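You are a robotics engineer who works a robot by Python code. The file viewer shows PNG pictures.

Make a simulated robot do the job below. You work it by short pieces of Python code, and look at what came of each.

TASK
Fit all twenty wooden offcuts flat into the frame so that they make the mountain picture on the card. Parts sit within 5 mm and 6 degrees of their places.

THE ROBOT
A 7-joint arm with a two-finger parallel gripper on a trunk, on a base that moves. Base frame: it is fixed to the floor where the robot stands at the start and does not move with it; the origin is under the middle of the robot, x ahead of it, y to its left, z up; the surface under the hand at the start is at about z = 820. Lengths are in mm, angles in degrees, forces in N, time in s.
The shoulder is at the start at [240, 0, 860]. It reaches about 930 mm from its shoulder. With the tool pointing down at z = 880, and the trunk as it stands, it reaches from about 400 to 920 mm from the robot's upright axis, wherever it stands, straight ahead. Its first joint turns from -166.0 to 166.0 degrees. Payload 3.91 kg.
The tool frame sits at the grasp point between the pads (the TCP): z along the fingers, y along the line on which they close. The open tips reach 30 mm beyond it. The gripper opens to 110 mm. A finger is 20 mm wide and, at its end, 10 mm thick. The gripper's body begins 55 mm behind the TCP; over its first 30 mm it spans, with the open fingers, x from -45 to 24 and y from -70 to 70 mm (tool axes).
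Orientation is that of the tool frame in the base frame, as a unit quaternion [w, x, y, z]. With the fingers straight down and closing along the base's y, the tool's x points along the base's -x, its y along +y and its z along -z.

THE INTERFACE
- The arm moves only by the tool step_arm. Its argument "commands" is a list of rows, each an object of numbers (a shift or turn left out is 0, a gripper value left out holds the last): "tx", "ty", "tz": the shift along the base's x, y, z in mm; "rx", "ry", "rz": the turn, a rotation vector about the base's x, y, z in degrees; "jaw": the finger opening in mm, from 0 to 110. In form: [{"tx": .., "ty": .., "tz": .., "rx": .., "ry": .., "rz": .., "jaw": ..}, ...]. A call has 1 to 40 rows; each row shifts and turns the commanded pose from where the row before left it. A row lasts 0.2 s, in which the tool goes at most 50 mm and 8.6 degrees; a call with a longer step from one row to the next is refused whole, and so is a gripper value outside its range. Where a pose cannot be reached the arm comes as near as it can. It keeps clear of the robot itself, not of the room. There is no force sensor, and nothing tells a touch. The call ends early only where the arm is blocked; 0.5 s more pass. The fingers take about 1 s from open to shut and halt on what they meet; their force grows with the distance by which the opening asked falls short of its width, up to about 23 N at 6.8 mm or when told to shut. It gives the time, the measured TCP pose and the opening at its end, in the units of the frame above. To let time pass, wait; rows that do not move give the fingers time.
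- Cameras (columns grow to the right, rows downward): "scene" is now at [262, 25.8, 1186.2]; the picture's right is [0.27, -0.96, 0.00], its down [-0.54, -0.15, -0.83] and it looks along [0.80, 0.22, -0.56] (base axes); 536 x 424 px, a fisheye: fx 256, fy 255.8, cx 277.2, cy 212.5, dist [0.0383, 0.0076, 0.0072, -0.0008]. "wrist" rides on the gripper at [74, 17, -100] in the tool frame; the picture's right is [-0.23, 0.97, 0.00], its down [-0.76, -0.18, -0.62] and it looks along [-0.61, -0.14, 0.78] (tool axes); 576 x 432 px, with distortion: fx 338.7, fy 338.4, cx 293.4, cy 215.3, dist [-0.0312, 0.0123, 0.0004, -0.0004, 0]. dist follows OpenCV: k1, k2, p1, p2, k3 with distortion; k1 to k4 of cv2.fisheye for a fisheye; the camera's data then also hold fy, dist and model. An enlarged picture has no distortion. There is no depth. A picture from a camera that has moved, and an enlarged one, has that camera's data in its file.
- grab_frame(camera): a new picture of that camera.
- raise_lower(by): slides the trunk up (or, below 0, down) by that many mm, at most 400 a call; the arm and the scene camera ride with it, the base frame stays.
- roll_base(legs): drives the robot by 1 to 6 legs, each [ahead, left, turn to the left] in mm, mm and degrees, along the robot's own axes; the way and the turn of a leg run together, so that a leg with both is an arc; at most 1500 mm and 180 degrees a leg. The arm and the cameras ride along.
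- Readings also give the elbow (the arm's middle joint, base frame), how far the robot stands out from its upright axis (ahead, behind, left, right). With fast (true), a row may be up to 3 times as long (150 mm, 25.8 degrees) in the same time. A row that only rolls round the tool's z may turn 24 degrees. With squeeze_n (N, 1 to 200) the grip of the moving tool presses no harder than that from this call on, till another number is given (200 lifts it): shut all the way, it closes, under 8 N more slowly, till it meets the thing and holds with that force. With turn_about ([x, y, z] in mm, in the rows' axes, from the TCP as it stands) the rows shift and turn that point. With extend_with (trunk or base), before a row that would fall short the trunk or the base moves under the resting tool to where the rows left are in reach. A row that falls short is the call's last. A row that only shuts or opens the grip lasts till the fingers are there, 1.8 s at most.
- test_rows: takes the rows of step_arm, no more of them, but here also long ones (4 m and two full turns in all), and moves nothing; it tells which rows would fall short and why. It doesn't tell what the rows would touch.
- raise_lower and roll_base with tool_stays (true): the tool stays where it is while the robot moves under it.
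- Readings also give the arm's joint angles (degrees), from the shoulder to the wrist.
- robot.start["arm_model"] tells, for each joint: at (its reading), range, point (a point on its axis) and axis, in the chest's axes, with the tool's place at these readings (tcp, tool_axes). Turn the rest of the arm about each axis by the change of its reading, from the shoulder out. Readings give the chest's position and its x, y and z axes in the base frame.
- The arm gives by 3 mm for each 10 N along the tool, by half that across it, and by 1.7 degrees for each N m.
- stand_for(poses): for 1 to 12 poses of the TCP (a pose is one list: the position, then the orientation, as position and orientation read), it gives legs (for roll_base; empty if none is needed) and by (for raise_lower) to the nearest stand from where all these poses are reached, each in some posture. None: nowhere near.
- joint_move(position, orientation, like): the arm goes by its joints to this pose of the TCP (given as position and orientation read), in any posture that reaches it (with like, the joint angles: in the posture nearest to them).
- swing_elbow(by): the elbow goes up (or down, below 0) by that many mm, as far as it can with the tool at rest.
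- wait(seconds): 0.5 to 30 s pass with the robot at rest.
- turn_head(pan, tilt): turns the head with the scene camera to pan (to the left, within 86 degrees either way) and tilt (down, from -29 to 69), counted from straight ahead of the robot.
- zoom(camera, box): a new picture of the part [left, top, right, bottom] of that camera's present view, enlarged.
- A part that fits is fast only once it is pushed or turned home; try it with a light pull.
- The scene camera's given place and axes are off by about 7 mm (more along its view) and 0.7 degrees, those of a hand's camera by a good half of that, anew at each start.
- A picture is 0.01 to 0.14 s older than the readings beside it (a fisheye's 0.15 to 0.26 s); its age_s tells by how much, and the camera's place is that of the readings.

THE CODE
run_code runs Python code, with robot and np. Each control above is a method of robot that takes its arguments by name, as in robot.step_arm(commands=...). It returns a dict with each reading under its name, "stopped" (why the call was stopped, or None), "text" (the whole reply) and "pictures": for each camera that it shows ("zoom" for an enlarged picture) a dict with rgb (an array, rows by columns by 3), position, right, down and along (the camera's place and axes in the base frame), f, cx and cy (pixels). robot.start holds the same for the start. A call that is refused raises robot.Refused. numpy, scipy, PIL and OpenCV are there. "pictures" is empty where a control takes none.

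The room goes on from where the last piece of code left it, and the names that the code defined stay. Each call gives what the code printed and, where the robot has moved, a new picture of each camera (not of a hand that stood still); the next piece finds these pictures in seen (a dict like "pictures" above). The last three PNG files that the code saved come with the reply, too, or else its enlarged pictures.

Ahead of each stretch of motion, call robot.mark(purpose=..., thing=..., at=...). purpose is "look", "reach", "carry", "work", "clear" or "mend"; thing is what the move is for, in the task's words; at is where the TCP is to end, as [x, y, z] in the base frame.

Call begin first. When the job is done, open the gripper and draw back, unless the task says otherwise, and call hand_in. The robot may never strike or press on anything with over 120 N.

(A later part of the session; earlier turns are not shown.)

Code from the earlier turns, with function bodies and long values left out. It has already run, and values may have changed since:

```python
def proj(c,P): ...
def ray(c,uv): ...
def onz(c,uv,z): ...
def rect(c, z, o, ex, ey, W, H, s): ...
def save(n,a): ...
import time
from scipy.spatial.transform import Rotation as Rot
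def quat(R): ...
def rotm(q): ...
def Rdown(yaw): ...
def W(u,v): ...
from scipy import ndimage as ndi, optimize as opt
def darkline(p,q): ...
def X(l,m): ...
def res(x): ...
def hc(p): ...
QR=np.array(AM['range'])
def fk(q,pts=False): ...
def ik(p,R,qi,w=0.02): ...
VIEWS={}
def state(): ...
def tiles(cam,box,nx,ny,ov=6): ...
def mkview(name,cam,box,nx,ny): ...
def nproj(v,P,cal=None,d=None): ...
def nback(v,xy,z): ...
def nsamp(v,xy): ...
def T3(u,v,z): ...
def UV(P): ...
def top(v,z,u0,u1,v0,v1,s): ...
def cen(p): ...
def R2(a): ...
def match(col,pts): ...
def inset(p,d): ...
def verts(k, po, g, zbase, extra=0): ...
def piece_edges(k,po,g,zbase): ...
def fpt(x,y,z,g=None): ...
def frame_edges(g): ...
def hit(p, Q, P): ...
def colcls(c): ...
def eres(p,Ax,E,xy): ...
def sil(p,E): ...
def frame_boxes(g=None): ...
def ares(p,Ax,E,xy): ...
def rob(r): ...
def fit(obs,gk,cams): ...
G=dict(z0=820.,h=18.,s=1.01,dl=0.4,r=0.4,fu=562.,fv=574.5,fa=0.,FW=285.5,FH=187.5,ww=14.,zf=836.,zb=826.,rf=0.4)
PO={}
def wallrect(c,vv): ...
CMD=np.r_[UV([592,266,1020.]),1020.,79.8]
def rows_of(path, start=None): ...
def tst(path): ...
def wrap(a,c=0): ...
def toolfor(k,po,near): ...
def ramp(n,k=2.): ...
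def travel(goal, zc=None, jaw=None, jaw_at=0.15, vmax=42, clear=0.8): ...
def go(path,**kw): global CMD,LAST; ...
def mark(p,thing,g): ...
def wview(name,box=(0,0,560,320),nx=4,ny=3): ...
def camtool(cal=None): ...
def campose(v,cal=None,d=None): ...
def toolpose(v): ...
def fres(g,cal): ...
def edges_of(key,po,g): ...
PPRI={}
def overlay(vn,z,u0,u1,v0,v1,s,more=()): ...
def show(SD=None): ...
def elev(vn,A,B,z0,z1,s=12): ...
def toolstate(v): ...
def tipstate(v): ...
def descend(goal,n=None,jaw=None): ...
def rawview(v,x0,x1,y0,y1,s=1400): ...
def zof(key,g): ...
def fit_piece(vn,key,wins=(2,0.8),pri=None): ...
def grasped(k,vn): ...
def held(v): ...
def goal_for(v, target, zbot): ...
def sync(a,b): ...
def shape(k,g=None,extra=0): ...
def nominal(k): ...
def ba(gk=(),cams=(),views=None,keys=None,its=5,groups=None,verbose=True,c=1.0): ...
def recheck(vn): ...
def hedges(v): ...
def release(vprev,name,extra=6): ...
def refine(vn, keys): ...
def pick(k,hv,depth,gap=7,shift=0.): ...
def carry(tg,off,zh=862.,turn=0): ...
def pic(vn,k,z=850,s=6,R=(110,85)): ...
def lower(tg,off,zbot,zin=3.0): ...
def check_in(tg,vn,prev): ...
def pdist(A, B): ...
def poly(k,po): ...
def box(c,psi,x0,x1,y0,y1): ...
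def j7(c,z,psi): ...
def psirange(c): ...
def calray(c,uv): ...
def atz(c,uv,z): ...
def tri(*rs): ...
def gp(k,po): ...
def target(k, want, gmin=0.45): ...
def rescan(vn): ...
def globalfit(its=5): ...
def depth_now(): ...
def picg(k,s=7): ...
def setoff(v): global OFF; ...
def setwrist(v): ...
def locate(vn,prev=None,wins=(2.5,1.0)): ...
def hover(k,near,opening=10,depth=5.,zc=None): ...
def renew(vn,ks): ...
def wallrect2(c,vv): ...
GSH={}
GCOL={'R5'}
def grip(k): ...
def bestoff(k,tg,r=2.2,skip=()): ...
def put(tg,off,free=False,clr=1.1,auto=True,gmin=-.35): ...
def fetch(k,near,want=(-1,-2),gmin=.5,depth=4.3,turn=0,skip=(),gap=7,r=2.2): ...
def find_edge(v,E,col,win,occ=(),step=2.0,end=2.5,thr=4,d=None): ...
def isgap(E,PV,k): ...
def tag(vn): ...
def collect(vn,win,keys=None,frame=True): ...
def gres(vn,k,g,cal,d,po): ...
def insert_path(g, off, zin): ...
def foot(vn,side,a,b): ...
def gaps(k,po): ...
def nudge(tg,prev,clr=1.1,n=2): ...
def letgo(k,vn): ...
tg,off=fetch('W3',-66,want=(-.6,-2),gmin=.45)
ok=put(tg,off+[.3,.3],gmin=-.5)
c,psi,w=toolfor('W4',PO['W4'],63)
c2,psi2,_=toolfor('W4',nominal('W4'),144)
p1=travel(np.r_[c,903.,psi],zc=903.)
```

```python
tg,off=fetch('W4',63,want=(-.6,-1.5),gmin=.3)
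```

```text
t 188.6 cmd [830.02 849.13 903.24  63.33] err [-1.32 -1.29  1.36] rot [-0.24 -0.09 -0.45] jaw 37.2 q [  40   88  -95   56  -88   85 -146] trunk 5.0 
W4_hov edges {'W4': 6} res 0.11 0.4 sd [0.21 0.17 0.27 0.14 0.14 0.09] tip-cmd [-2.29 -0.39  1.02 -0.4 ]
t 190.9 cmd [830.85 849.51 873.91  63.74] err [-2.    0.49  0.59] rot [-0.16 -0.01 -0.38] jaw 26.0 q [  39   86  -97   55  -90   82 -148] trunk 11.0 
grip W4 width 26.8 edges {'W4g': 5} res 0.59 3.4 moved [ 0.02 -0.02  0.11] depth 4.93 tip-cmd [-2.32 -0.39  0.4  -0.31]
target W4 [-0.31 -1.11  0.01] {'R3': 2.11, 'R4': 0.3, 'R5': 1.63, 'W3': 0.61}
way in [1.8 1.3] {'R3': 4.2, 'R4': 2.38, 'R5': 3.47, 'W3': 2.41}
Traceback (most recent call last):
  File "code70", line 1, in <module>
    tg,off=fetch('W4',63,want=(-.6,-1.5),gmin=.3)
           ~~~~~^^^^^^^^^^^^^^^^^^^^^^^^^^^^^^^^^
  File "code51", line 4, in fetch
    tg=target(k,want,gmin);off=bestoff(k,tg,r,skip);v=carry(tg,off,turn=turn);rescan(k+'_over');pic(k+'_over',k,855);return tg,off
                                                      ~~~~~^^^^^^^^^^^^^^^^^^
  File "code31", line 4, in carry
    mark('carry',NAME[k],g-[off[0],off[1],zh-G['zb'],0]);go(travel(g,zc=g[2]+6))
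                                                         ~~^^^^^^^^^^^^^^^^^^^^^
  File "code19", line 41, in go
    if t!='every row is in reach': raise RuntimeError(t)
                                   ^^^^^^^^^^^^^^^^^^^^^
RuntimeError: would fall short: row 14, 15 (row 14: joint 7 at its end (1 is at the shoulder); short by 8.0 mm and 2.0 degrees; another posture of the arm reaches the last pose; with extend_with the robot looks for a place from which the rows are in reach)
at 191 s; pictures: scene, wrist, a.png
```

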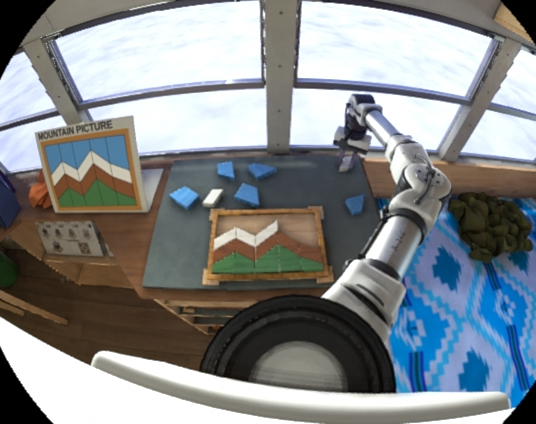

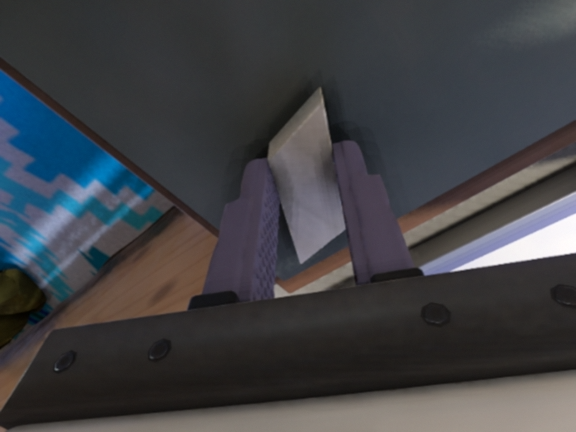

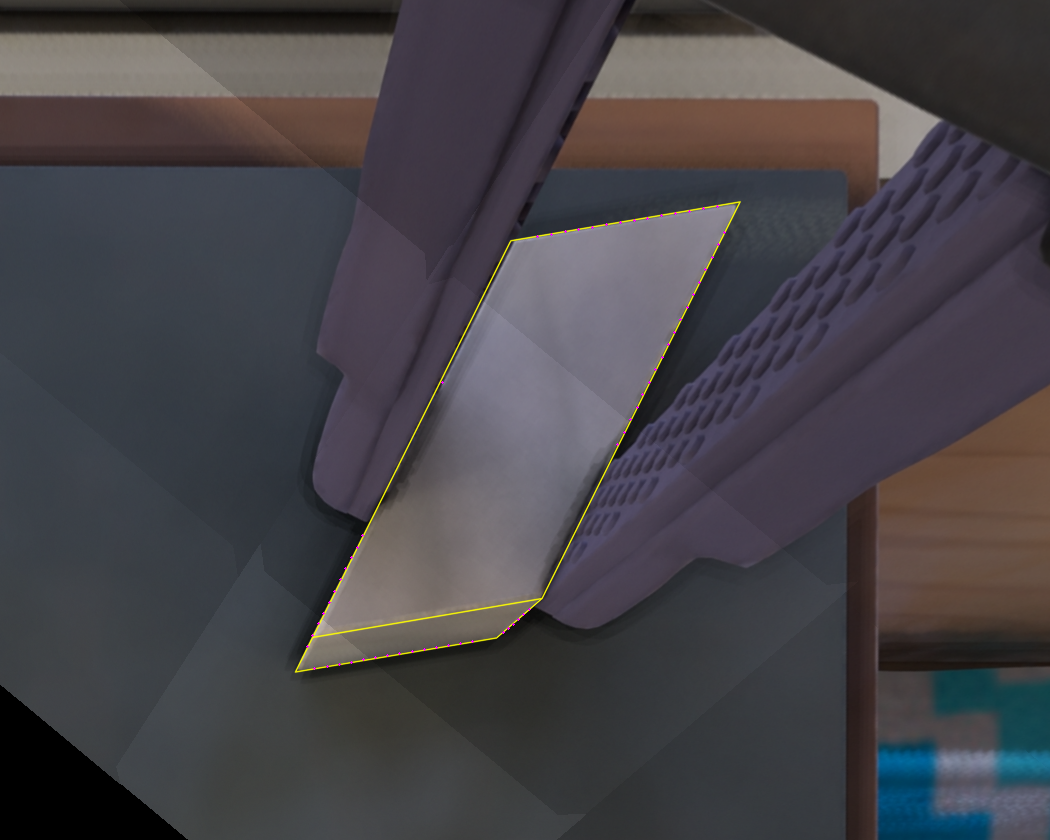

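```python
u=VIEWS['W4_grip'];tg=target('W4',(-.6,-1.5),.3);off=bestoff('W4',tg)
g=goal_for(u,tg+[*off,0],862.);g2=goal_for(u,tg,G['zb']+6);print(g,g2)
for turn in (0,-360):
    a=g+[0,0,0,turn];b=g2+[0,0,0,turn];p=travel(a,zc=a[2]+6);print(turn,len(p),tst(p+[list(b)]))
for dp in (-1,-2,-3,-5):
    a=g+[0,0,0,dp];p=travel(a,zc=a[2]+6);print(dp,tst(p+[list(g2+[0,0,0,dp])]),'|',tst(p+[list(g2)]))
print('long',tst([(*CMD[:2],909,CMD[3]),list(g),list(g2)]))
```

```text
target W4 [-0.31 -1.11  0.01] {'R3': 2.11, 'R4': 0.3, 'R5': 1.63, 'W3': 0.61}
way in [1.8 1.3] {'R3': 4.2, 'R4': 2.38, 'R5': 3.47, 'W3': 2.41}
[627.44511795 586.66305699 904.01614386 144.0194661 ] [625.64298345 585.40118883 885.54655576 144.0194661 ]
0 15 would fall short: row 14, 15 (row 14: joint 7 at its end (1 is at the shoulder); short by 8.0 mm and 2.0 degrees; another posture of the arm reaches the last pose; with extend_with the robot looks for a place from which the rows are in reach)
-360 39 would fall short: row 38, 39 (row 38: joint 6, 7 at its end (1 is at the shoulder); short by 3.0 mm and 2.0 degrees; another posture of the arm reaches the last pose; with extend_with the robot looks for a place from which the rows are in reach)
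-1 every row is in reach | every row is in reach
-2 every row is in reach | every row is in reach
-3 every row is in reach | every row is in reach
-5 every row is in reach | every row is in reach
long would fall short: row 2 (row 2: joint 7 at its end (1 is at the shoulder); short by 16.0 mm and 4.0 degrees; another posture of the arm reaches the last pose; with extend_with the robot looks for a place from which the rows are in reach)
at 191 s; pictures: scene, wrist
```

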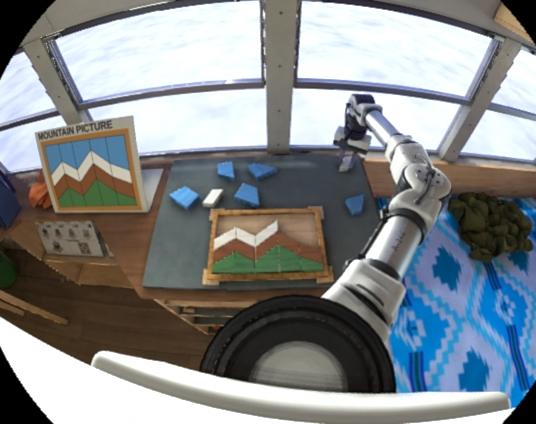

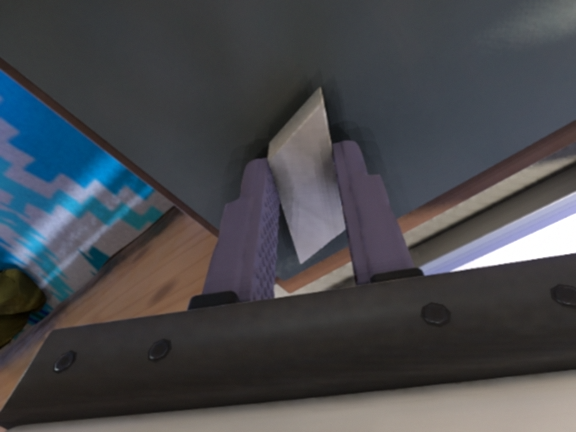

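```python
v=carry(tg,off,turn=-2);rescan('W4_over');pic('W4_over','W4',855);print(LAST['text'])
```

```text
t 194.5 cmd [627.45 586.66 904.02 142.02] err [-1.56 -1.53 -1.52] rot [ 0.24  0.1  -0.42] jaw 26.0 q [  62   92  -99  132  -95   82 -172] trunk 11.0 
W4_over edges {'G3p': 1, 'R2p': 2, 'R3p': 2, 'G4p2': 1, 'R4p': 4, 'R5p': 2, 'W2p': 2, 'W3p': 2, 'F': 2} res 0.54 2.1 sd [0.1  0.13 0.12 0.1  0.07 0.04] tip-cmd [-1.37 -1.63 -0.2  -0.44]
in hand (5, np.float64(0.17), np.float64(0.8), array([0.08, 0.08, 0.13, 0.13, 0.35, 0.35])) shift [-0.09 -0.03  0.01  0.06  0.23  0.  ]
held - target [ 2.88  0.34 -2.13] z [861.63 861.08 861.37 861.93]
   G3p [6] [-0.6]
   R2p [0, 9] [2.4 0.1]
   R3p [6, 9] [0.8 0.2]
   G4p2 [9] [0.3]
   R4p [0, 6, 8, 9] [ 1.4  0.7 -0.2  1. ]
   R5p [6, 9] [2.4 0.8]
   W2p [0, 7] [-0.2  0.1]
   W3p [6, 9] [-1.5  0.3]
   F [5, 6] [ 0.  -0.7]
time_s: 194.5
position: [834.6, 193.8, 902.5]
orientation: [-0.002, 0.827, -0.562, -0.001]
grip_width: 26.0
joint angles: [62.2, 91.7, -99.3, 131.5, -95.0, 81.7, -172.3]
elbow: [978.2, -135.2, 1161.7]
joints allow a turn about the tool's z of: [350.0, 0.0]
trunk travel left (down, up): [-671.0, 11.0]
robot x, y, heading: [464.5, -276.0, 49.8]
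stands out: [657.0, 340.0, 340.0, 368.0]
chest position: [555.6, -167.3, 1156.5]
chest axes: [[0.6459, 0.7634, 0.0], [-0.7634, 0.6459, 0.0], [0.0, 0.0, 1.0]]
head pan, tilt: [8.1, 55.0]
at 194 s; pictures: scene, wrist, b.png
```

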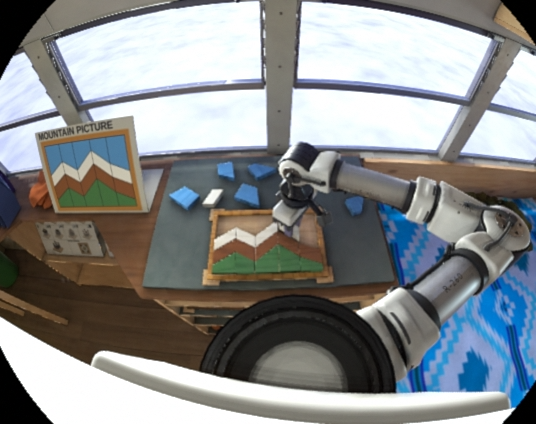

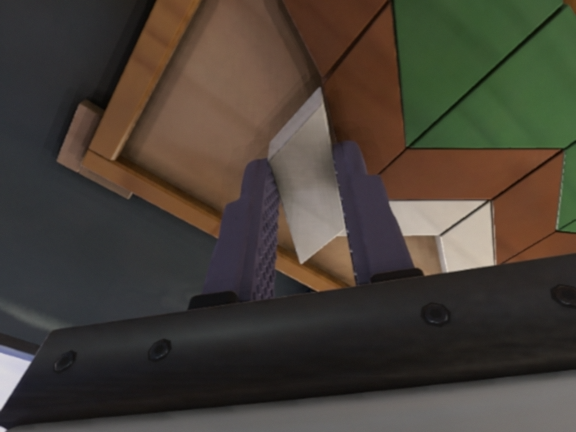

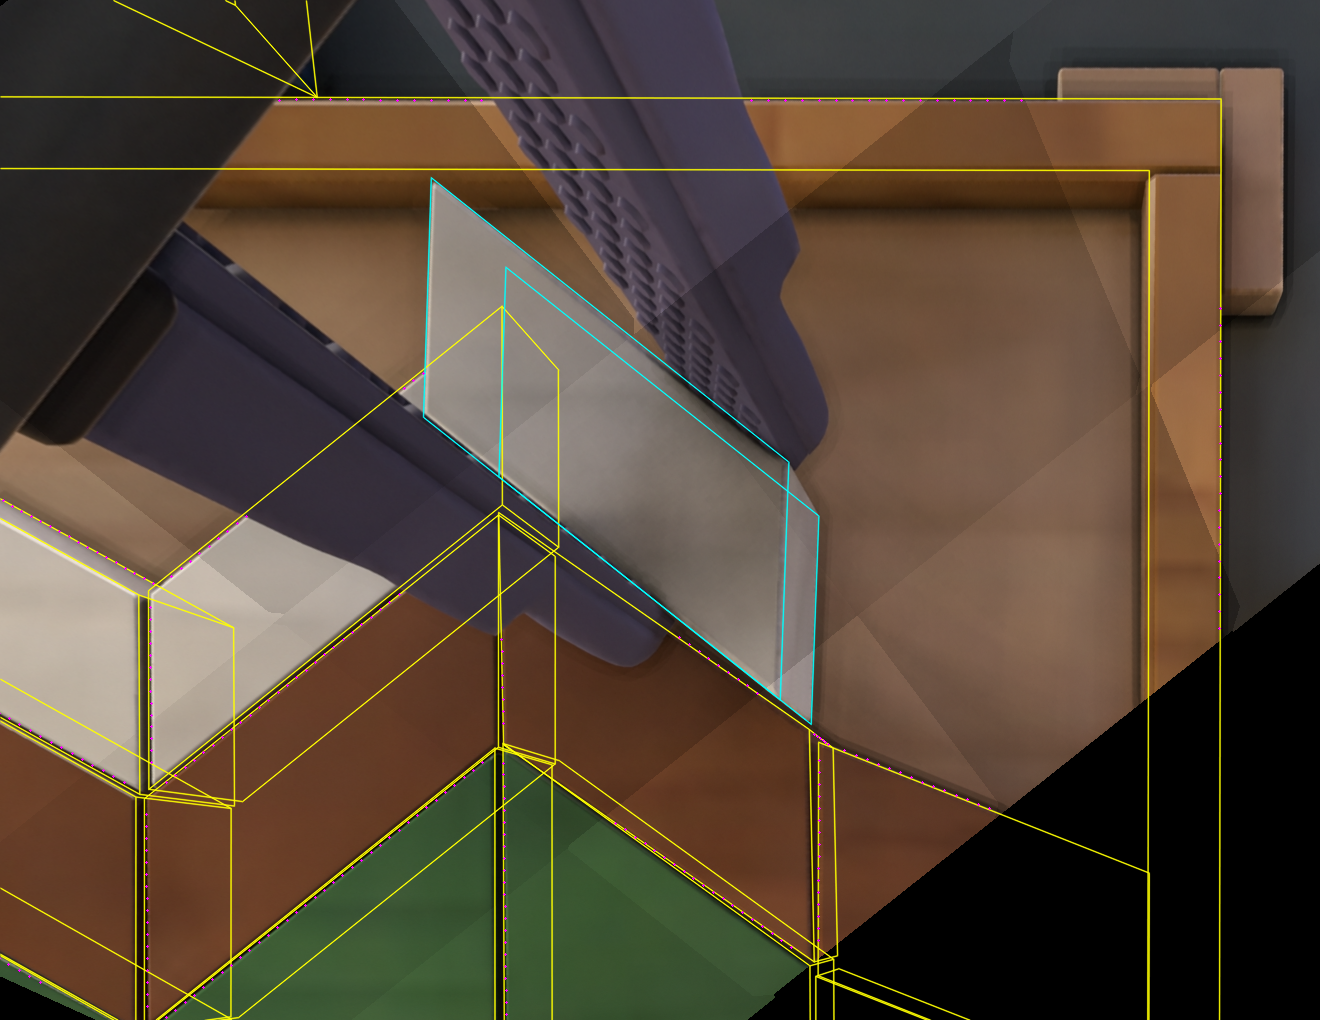

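```python
qn=np.array(LAST['joint angles']);pn,Rn=fk(qn);ch=np.array(LAST['chest axes'])
def maxyaw(dp,dch=0,zel=None):
    p=pn+ch@np.array(dp,float)-[0,0,dch]
    def cons(x):
        a,b,pts=fk(np.r_[x[:6],qn[6]],1);Rw=Rot.from_euler('z',x[6],degrees=True).as_matrix()@Rn;c=np.r_[a-p,200*Rot.from_matrix(b@Rw.T).as_rotvec()]
        return c if zel is None else np.r_[c,pts[3][2]-zel]
    if zel is not None: s=opt.least_squares(cons,np.r_[qn[:6],0]);return s.x.round(1)
    s=opt.minimize(lambda x:-x[6],np.r_[qn[:6],0],constraints={'type':'eq','fun':cons},bounds=[tuple(b) for b in QR[:6]]+[(-30,30)],method='SLSQP');return s.x.round(1),fk(np.r_[s.x[:6],0],1)[2][3].round()
print(fk(qn,1)[2][3].round())
dp=T3(-2.9,-.3,-18)
for z in (-80,-40,-15,5,40,80): print(z,maxyaw(T3(0,0,0),zel=z),maxyaw(dp,zel=z))
print(maxyaw(dp));print('base 20 right',maxyaw(dp-T3(20,0,0),zel=0))
```

```text
[ 299. -302.    5.]
-80 [  63.7   77.5  -93.   131.5 -101.5   95.9   -2. ] [  63.5   77.8  -96.2  131.1 -103.4   93.2   -1.7]
-40 [ 63.2  84.2 -95.9 131.5 -98.3  89.2  -0.9] [  62.6   84.5  -99.2  131.1 -100.3   86.5   -0.3]
-15 [ 62.7  88.4 -97.8 131.5 -96.5  85.   -0.3] [  61.9   88.7 -101.1  131.1  -98.4   82.3    0.4]
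5 [ 62.2  91.7 -99.3 131.5 -95.   81.7   0. ] [  61.2   92.  -102.6  131.1  -96.9   79.     0.9]
40 [  61.1   97.6 -102.1  131.5  -92.4   75.8    0.4] [  59.7   97.9 -105.5  131.1  -94.3   73.     1.5]
80 [  59.4  104.3 -105.6  131.5  -89.3   68.8    0.5] [  57.5  104.7 -109.1  131.1  -91.2   65.9    1.8]
(array([  56.6,  107.2, -110.6,  131.1,  -90. ,   63.2,    1.8]), array([ 319., -272.,   94.]))
base 20 right [  58.3   91.2 -102.3  131.4  -97.4   79.8    4.1]
at 194 s; pictures: none, as the robot has not moved
```

```python
tg=nominal('W4')+[-.3,-.7,-.7];print(gp('W4',tg))
ok=put(tg,(2.2,1.5),gmin=-.7);print(LAST['joint angles'])
```

```text
{'R3': 2.71, 'R4': 0.13, 'R5': 1.63, 'W3': 0.65}
t 196.3 cmd [624.75 586.95 886.07 143.45] err [-3.22 -0.28  0.43] rot [ 0.33 -0.25 -0.76] jaw 26.0 q [  58  104 -108  131  -92   68 -171] trunk 11.0 
W4_in edges {'G3p': 1, 'R3p': 2, 'G4p2': 1, 'R4p': 4, 'R5p': 2, 'W2p': 2, 'W3p': 2, 'F': 2} res 0.49 1.8 sd [0.09 0.09 0.1  0.08 0.08 0.04] tip-cmd [-1.9  -1.11  0.11 -0.75]
in hand (5, np.float64(0.2), np.float64(0.8), array([0.08, 0.08, 0.13, 0.13, 0.35, 0.35])) shift [-0.07 -0.02  0.04  0.04  0.13  0.02]
held - target [-0.47  0.58 -0.3 ] above floor [6.38 5.85 6.29 6.81] tips over tops 1.31
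{'R3': 3.0, 'R4': 0.12, 'R5': 2.31, 'W3': 0.19}
t 197.3 cmd [624.75 586.95 886.07 143.45] err [-3.37 -0.6   0.43] rot [ 0.33 -0.25 -0.76] jaw 33.0 q [  58  104 -108  131  -92   67 -171] trunk 11.0 
placed W4 (6, np.float64(0.15), np.float64(1.4), array([0.08, 0.1 , 0.12])) moved [ 0.14 -0.44  0.23] from nominal [-0.64 -0.55 -0.77]
   G3p [6] [-1.3]
   R3p [6, 9] [0.5 0. ]
   G4p2 [9] [-0.1]
   R4p [0, 6, 8, 9] [ 3.1  0.9 -2.   0.6]
   R5p [6, 9] [1.2 0.1]
   W2p [0, 7] [-0.2  0.1]
   W3p [6, 9] [-0.6  0.7]
   W4p [1, 2, 4, 6, 8, 9] [-0.1 -0.3  0.1 -0.8  0.   0.9]
   F [5, 6] [ 0.1 -0.1]
lies [-0.74 -0.77 -0.68] {'R3': 2.38, 'R4': -0.17, 'R5': 2.07, 'W3': 0.2}
[57.7, 103.7, -108.2, 131.1, -91.6, 67.4, -171.4]
at 197 s; pictures: scene, wrist, b.png
```

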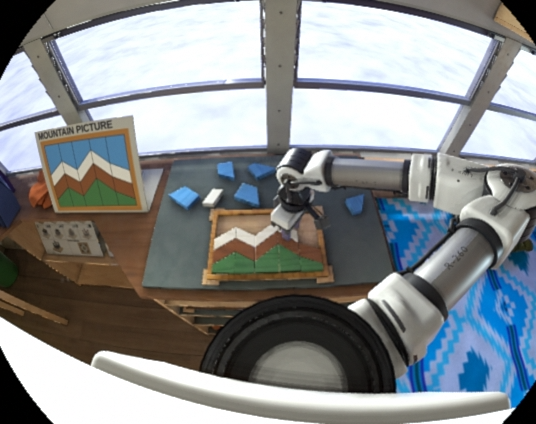

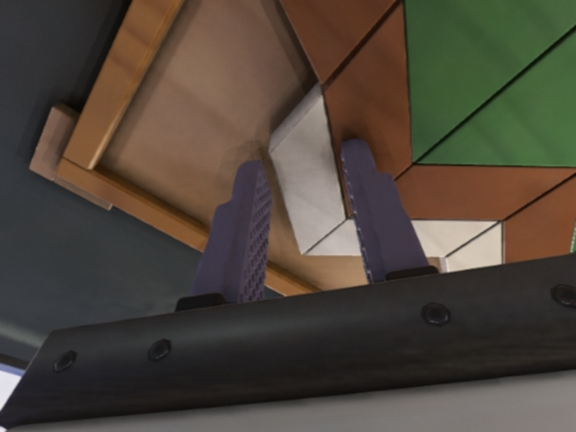

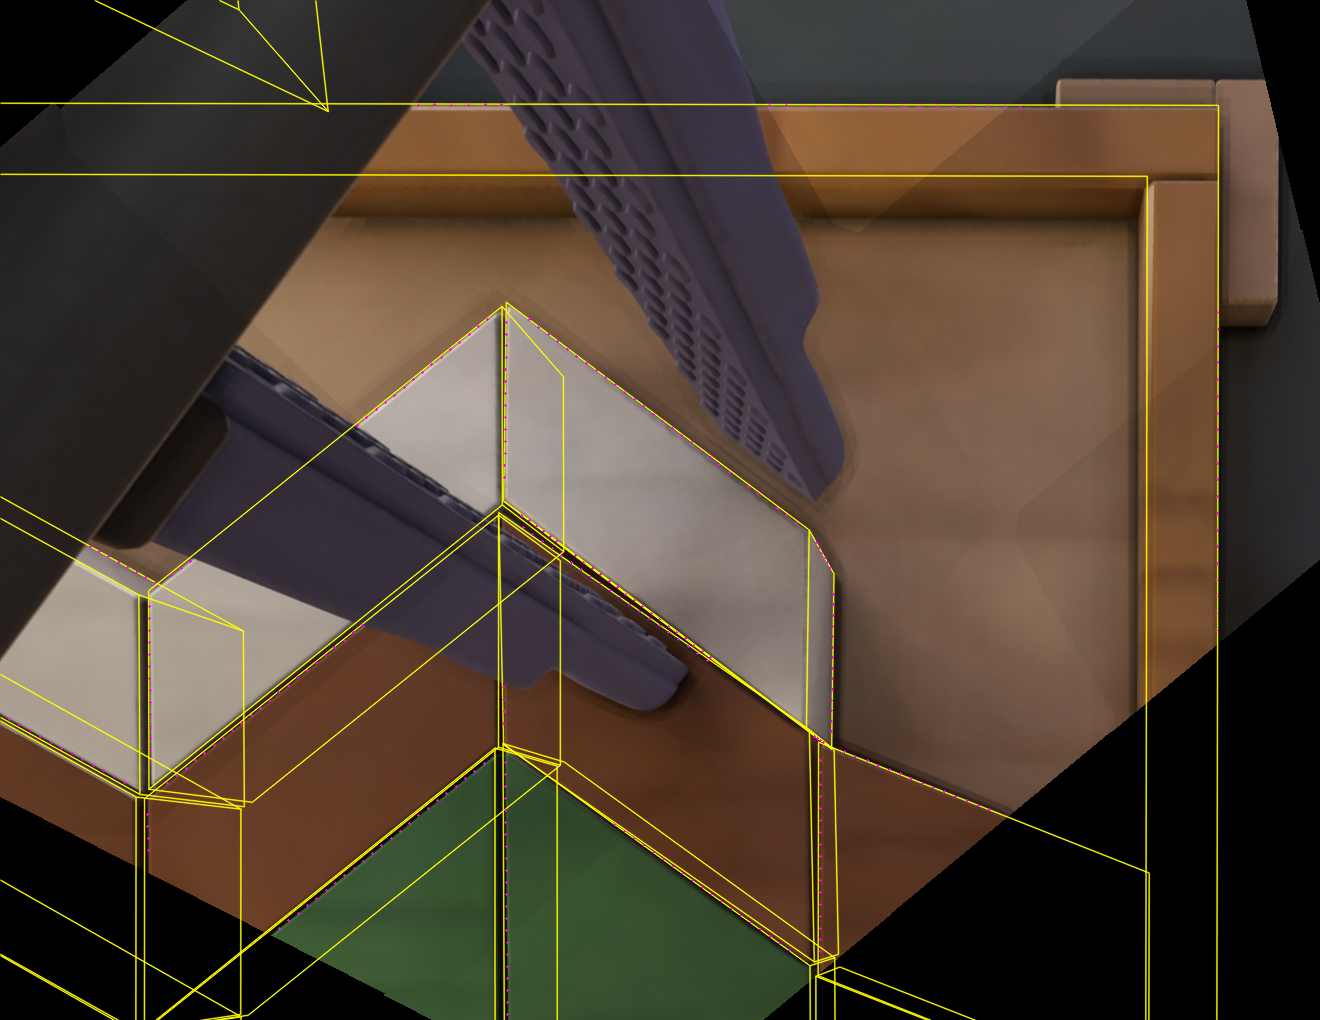

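```python
GCOL.add('W5');print(grip('W5'))
v=hover('W5',-4);u=pick('W5','W5_hov',4.3);setoff(u);picg('W5')
tg=target('W5',(-.6,-2),.45);off=np.array([1.2,2.]);v=carry(tg,off);rescan('W5_over');pic('W5_over','W5',855)
```

```text
(array([-1.42108547e-14,  0.00000000e+00]), 0.0, 55.19387939625552)
t 202.2 cmd [400.82 723.1  903.24  -4.27] err [-3.33  0.02  0.46] rot [-0.17 -0.27 -0.64] jaw 64.7 q [  15  102 -108   97  -80   72  -17] trunk 11.0 
W5_hov edges {'W5': 6, 'B1': 3, 'B2': 3, 'B3': 3, 'B5': 2, 'G1p': 2, 'R1p': 2, 'R2p': 1, 'W1p': 3, 'F': 2} res 0.47 1.7 sd [0.08 0.06 0.12 0.05 0.07 0.02] tip-cmd [-2.04 -0.91  0.49 -0.55]
t 204.9 cmd [400.93 722.34 874.48  -3.87] err [-2.39  0.36  1.12] rot [-0.2  -0.16 -0.46] jaw 54.2 q [  14  100 -110   97  -82   70  -17] trunk 11.0 
grip W5 width 55.2 edges {'B1': 2, 'B2': 3, 'B5': 2, 'W1p': 2, 'W5g': 6, 'F': 2} res 0.3 3.4 moved [ 0.11  0.26 -0.15] depth 4.01 tip-cmd [-2.88 -0.55  0.75 -0.44]
target W5 [-0.59 -1.98 -0.  ] {'R4': 1.16, 'R5': 0.45, 'W4': 1.3, 'right': 1.2}
t 209.1 cmd [672.7  561.96 904.58  90.61] err [-2.77 -2.32  1.52] rot [ 0.2  -0.11 -0.71] jaw 54.2 q [  68  107 -106  134  -89   66 -126] trunk 11.0 
W5_over edges {'B1': 2, 'B4': 4, 'G5p': 1, 'G3p': 1, 'R3p': 1, 'G4p2': 2, 'R4p': 2, 'R5p': 3, 'W3p': 1, 'W4p': 3, 'F': 2} res 0.41 1.0 sd [0.07 0.12 0.11 0.06 0.04 0.02] tip-cmd [-2.04 -1.49  0.15 -0.62]
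in hand (6, np.float64(0.29), np.float64(2.4), array([0.08, 0.05, 0.17, 0.13, 0.37, 0.41])) shift [ 0.05 -0.01  0.04 -0.13 -0.1   0.1 ]
held - target [ 2.12  0.85 -0.18] z [861.39 861.38 861.42 861.43]
   B1 [1, 10] [0.2 0. ]
   B4 [0, 2, 7, 10] [ 0.1  0.6  0.2 -0. ]
   G5p [9] [-0.6]
   G3p [6] [-0.5]
   R3p [6] [1.2]
   G4p2 [6, 9] [-0.   0.3]
   R4p [6, 9] [0.8 0.6]
   R5p [3, 6, 9] [0.  2.5 0.5]
   W3p [6] [0.]
   W4p [4, 6, 9] [-0.1 -0.3  0.9]
   F [5, 6] [-0.  -0.5]
at 209 s; pictures: scene, wrist, a.png, b.png
```

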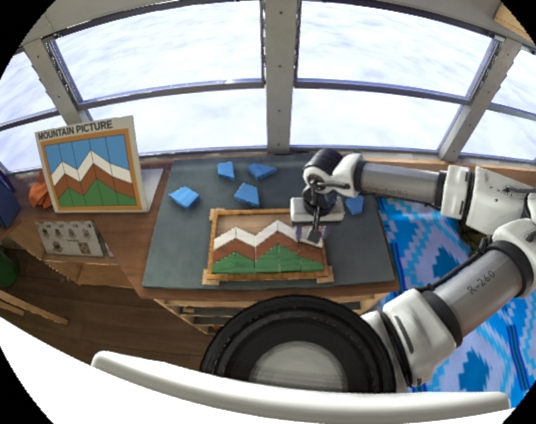

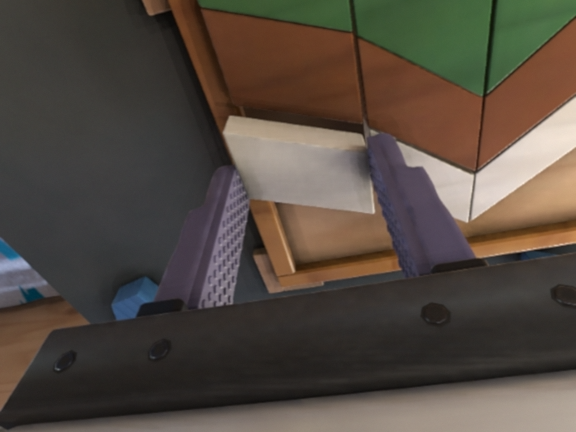

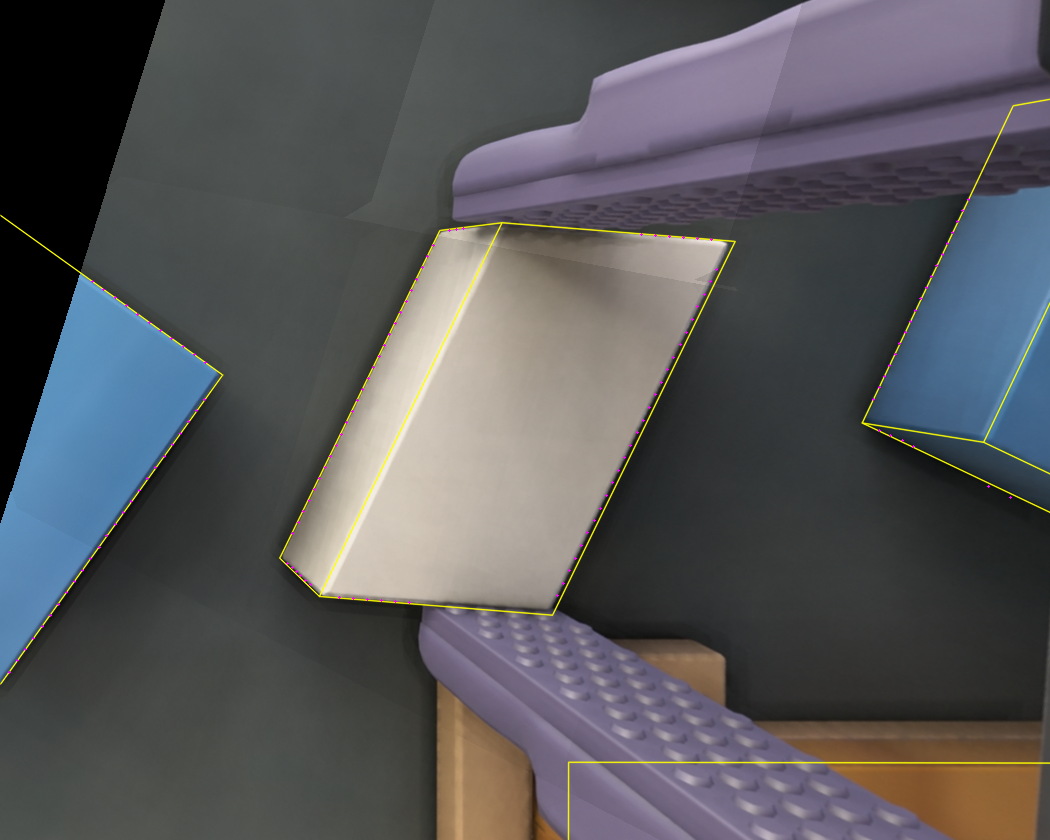

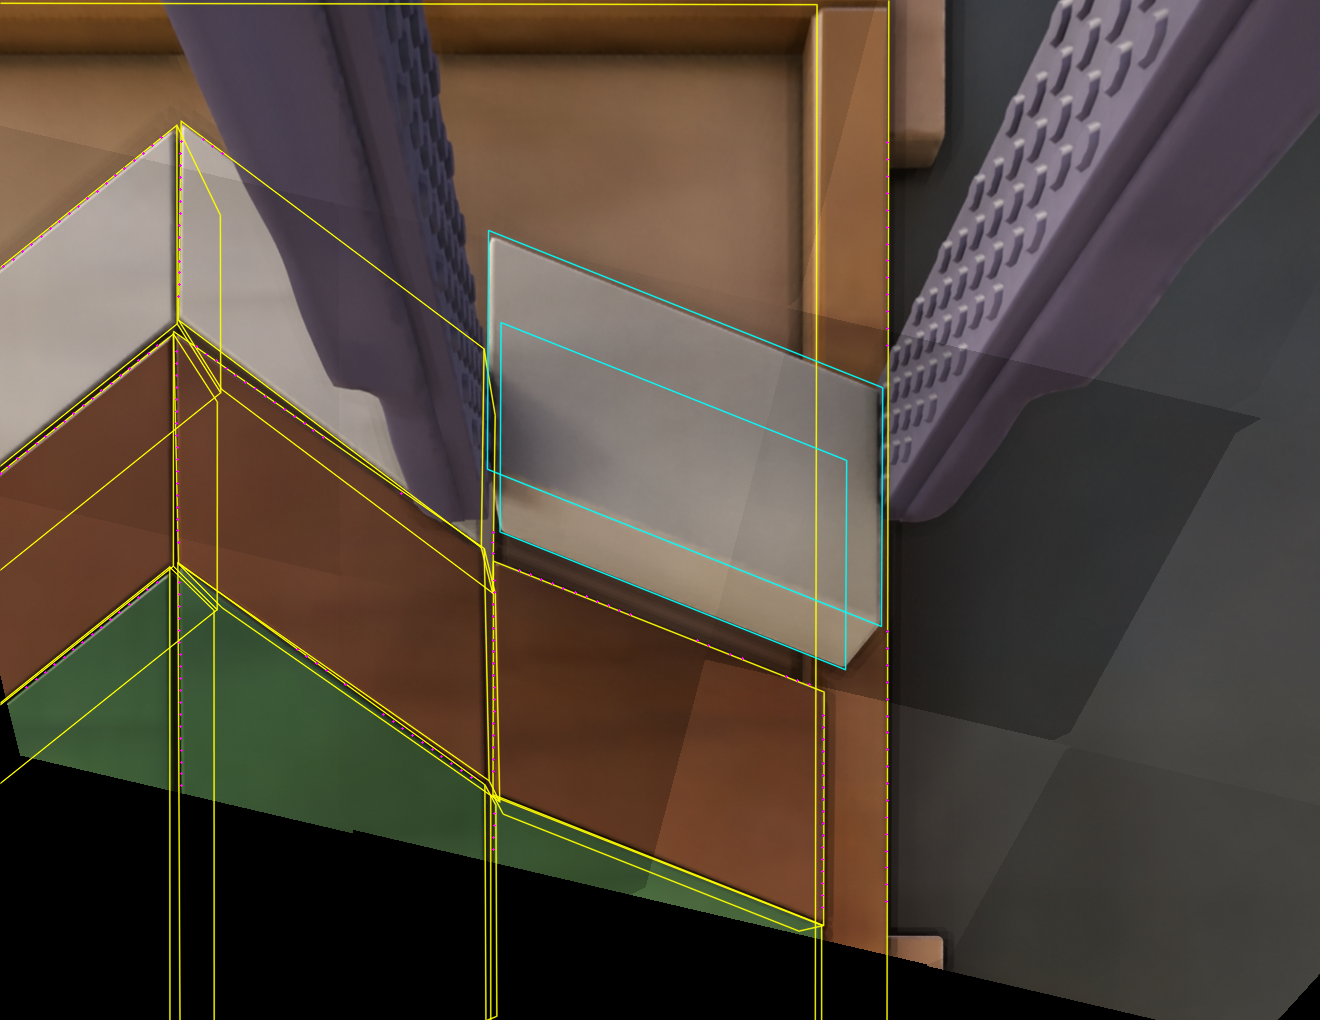

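```python
tg=tg+[-.2,.1,0];OVERWALL=True;ok=put(tg,(1.0,1.8),gmin=-.5);OVERWALL=False
```

```text
t 211.3 cmd [670.38 561.21 885.82  90.8 ] err [-3.23  0.06  1.58] rot [ 0.14 -0.21 -0.9 ] jaw 54.2 q [  66  106 -109  134  -92   65 -125] trunk 11.0 
W5_in edges {'B4': 3, 'G5p': 1, 'G3p': 1, 'R3p': 1, 'G4p2': 2, 'R4p': 2, 'R5p': 3, 'W3p': 1, 'W4p': 1, 'F': 1} res 0.47 1.1 sd [0.09 0.14 0.11 0.09 0.05 0.03] tip-cmd [-2.6  -0.82  0.16 -0.78]
in hand (3, np.float64(0.09), np.float64(0.5), array([0.14, 0.07, 0.19, 0.14, 0.37, 0.47])) shift [-0.35  0.04 -0.   -0.04 -0.03  0.11]
held - target [-0.56  0.68 -0.16] above floor [5.09 5.07 5.16 5.18] tips over tops 1.11
{'R4': 0.41, 'R5': 0.82, 'W4': 0.61, 'right': 1.94}
t 212.1 cmd [670.38 561.21 885.82  90.8 ] err [-3.23  0.06  1.68] rot [ 0.2  -0.11 -0.9 ] jaw 61.7 q [  66  106 -109  134  -92   65 -125] trunk 11.0 
placed W5 (3, np.float64(0.15), np.float64(1.6), array([0.07, 0.1 , 0.18])) moved [-0.04 -0.43  0.13] from nominal [-1.39 -1.64 -0.03]
   B4 [2, 10] [ 0.4 -0. ]
   G5p [9] [-1.3]
   G3p [6] [-0.6]
   R3p [6] [1.]
   G4p2 [6, 9] [ 0.2 -0.2]
   R4p [6, 9] [0.6 0.4]
   R5p [3, 6, 9] [-0.2  1.4  0.2]
   W3p [6] [-0.3]
   W4p [6, 9] [-1.1  0.8]
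   W5p [3, 6, 9] [-0.  -0.  -0.1]
   F [5] [0.2]
lies [-1.37 -1.59 -0.06] {'R4': 0.39, 'R5': 0.52, 'W4': 0.55, 'right': 1.97}
at 212 s; pictures: scene, wrist, b.png
```

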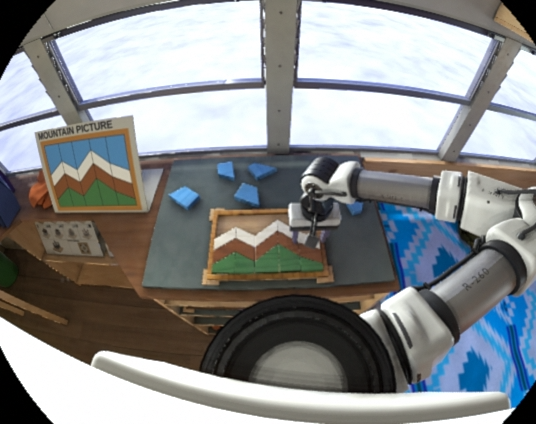

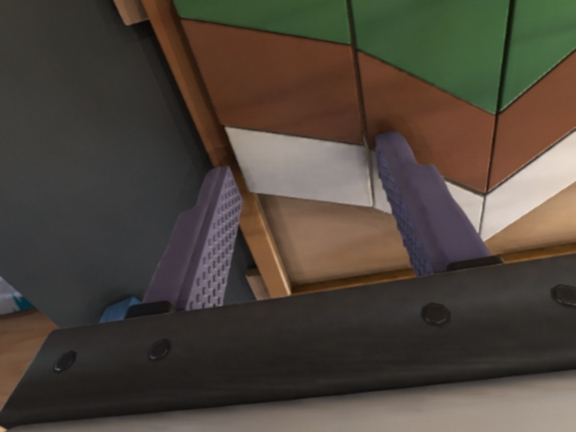

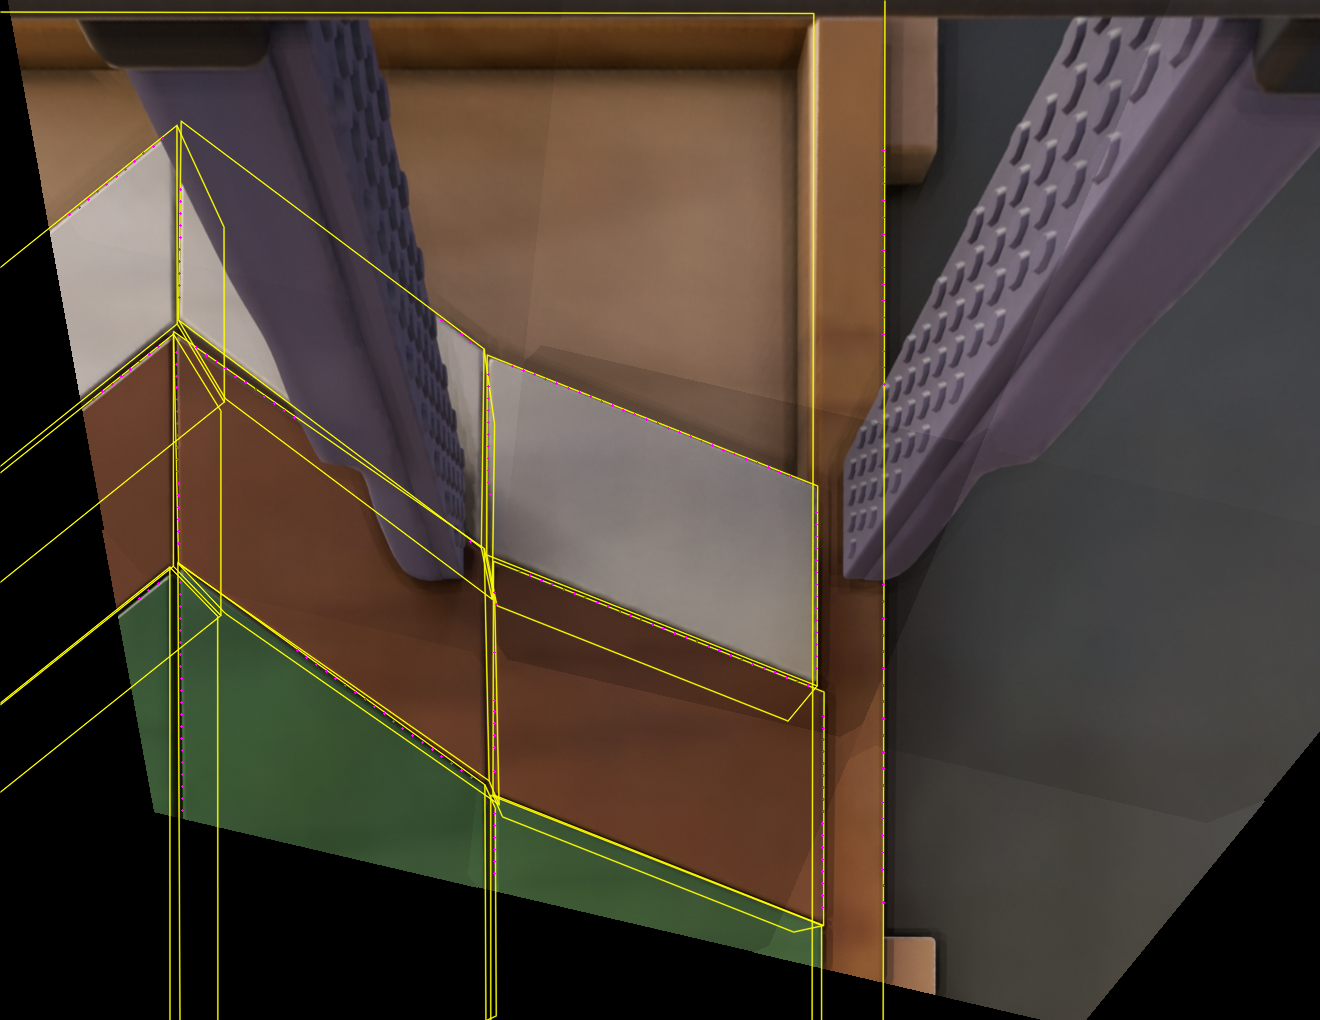

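```python
v=hover('B1',-25);u=pick('B1','B1_hov',5.0);setoff(u);picg('B1')
s_=mkview('s_B1','scene',[200,190,340,290],2,1);s_['d']=np.zeros(6);collect('s_B1',1.5)
PPRI.clear();t=time.time();globalfit(4);print(time.time()-t)
for k in ('B1','B2','B3','B4','B5'): print(k,gp(k,nominal(k)))
save('b.png',overlay('s_B1',855,400,720,460,680,4.5))
```

```text
t 216.6 cmd [509.16 730.86 903.24 -25.45] err [-4.17  0.87  0.46] rot [-0.46 -0.02 -1.01] jaw 67.6 q [  29  103 -108  102  -80   70   -5] trunk 11.0 
B1_hov edges {'B1': 6, 'B3': 3, 'G1p': 2, 'R1p': 2, 'R2p': 1, 'W1p': 4, 'W2p': 2, 'W3p': 1, 'F': 2} res 0.39 1.0 sd [0.1  0.08 0.12 0.06 0.07 0.03] tip-cmd [-3.36 -0.05  0.65 -0.81]
t 219.2 cmd [509.84 729.94 873.59 -24.6 ] err [-4.27 -0.41  2.01] rot [-0.22 -0.13 -0.68] jaw 56.0 q [  28  101 -111  101  -82   68   -5] trunk 11.0 
grip B1 width 57.1 edges {'B3': 3, 'R1p': 1, 'W1p': 3, 'W2p': 2, 'B1g': 6, 'F': 1} res 0.5 1.3 moved [-0.   -0.3   0.11] depth 4.49 tip-cmd [-3.2  -0.39  1.16 -0.58]
ba n 1774 med 0.37 p90 1.44 step 0.074
{'z0': 831.975, 'h': 17.33, 's': 0.99, 'dl': 0.55, 'r': 0.363, 'fu': 558.458, 'fv': 566.599, 'fa': -0.029, 'FW': 277.916, 'FH': 181.921, 'ww': 12.498, 'zf': 845.709, 'zb': 837.882, 'rf': 0.405, 'e': 0.964, 'tz': 29.908, 'hw': 9.728, 'sy': 1.003, 'bs': 0.025}
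cal {'scene': array([-5.55,  3.13, 11.56,  0.06,  0.53, -0.23]), 'wrist': array([-4.41, -1.15,  1.12,  0.12, -0.18, -0.07])} [ 75.5   13.15 -98.01]
{'G5': [-0.62, -0.14, 0.04], 'G1': [0.2, -0.19, -0.02], 'G2': [-0.61, 0.03, -0.22], 'G3': [-0.79, -0.04, 0.01], 'R1': [0.12, -0.43, 0.46], 'R2': [-0.53, -0.92, -0.0], 'R3': [-0.34, -1.13, 0.12], 'G4': [-0.52, 0.93, 0.4], 'R4': [-0.87, -0.18, 1.05], 'R5': [-0.4, -1.11, -0.09], 'W1': [-0.03, -0.93, 0.78], 'W2': [-0.16, -1.91, 0.43], 'W3': [0.09, -1.42, 0.23], 'W4': [-0.8, -0.7, -0.77], 'W5': [-1.45, -1.52, -0.15]}
30.408626317977905
B1 {'W1': 1.3, 'W2': 3.22, 'left': 0.75, 'far': 0.42}
B2 {'W1': 2.39, 'W2': 2.71, 'W3': 2.9, 'far': 0.42}
B3 {'W2': 3.42, 'W3': 2.08, 'W4': 1.82, 'far': 0.42}
B4 {'W3': 2.89, 'W4': 1.58, 'W5': 3.2, 'far': 0.42}
B5 {'W4': 2.52, 'W5': 2.95, 'right': 0.75, 'far': 0.42}
at 219 s; pictures: scene, wrist, a.png, b.png
```

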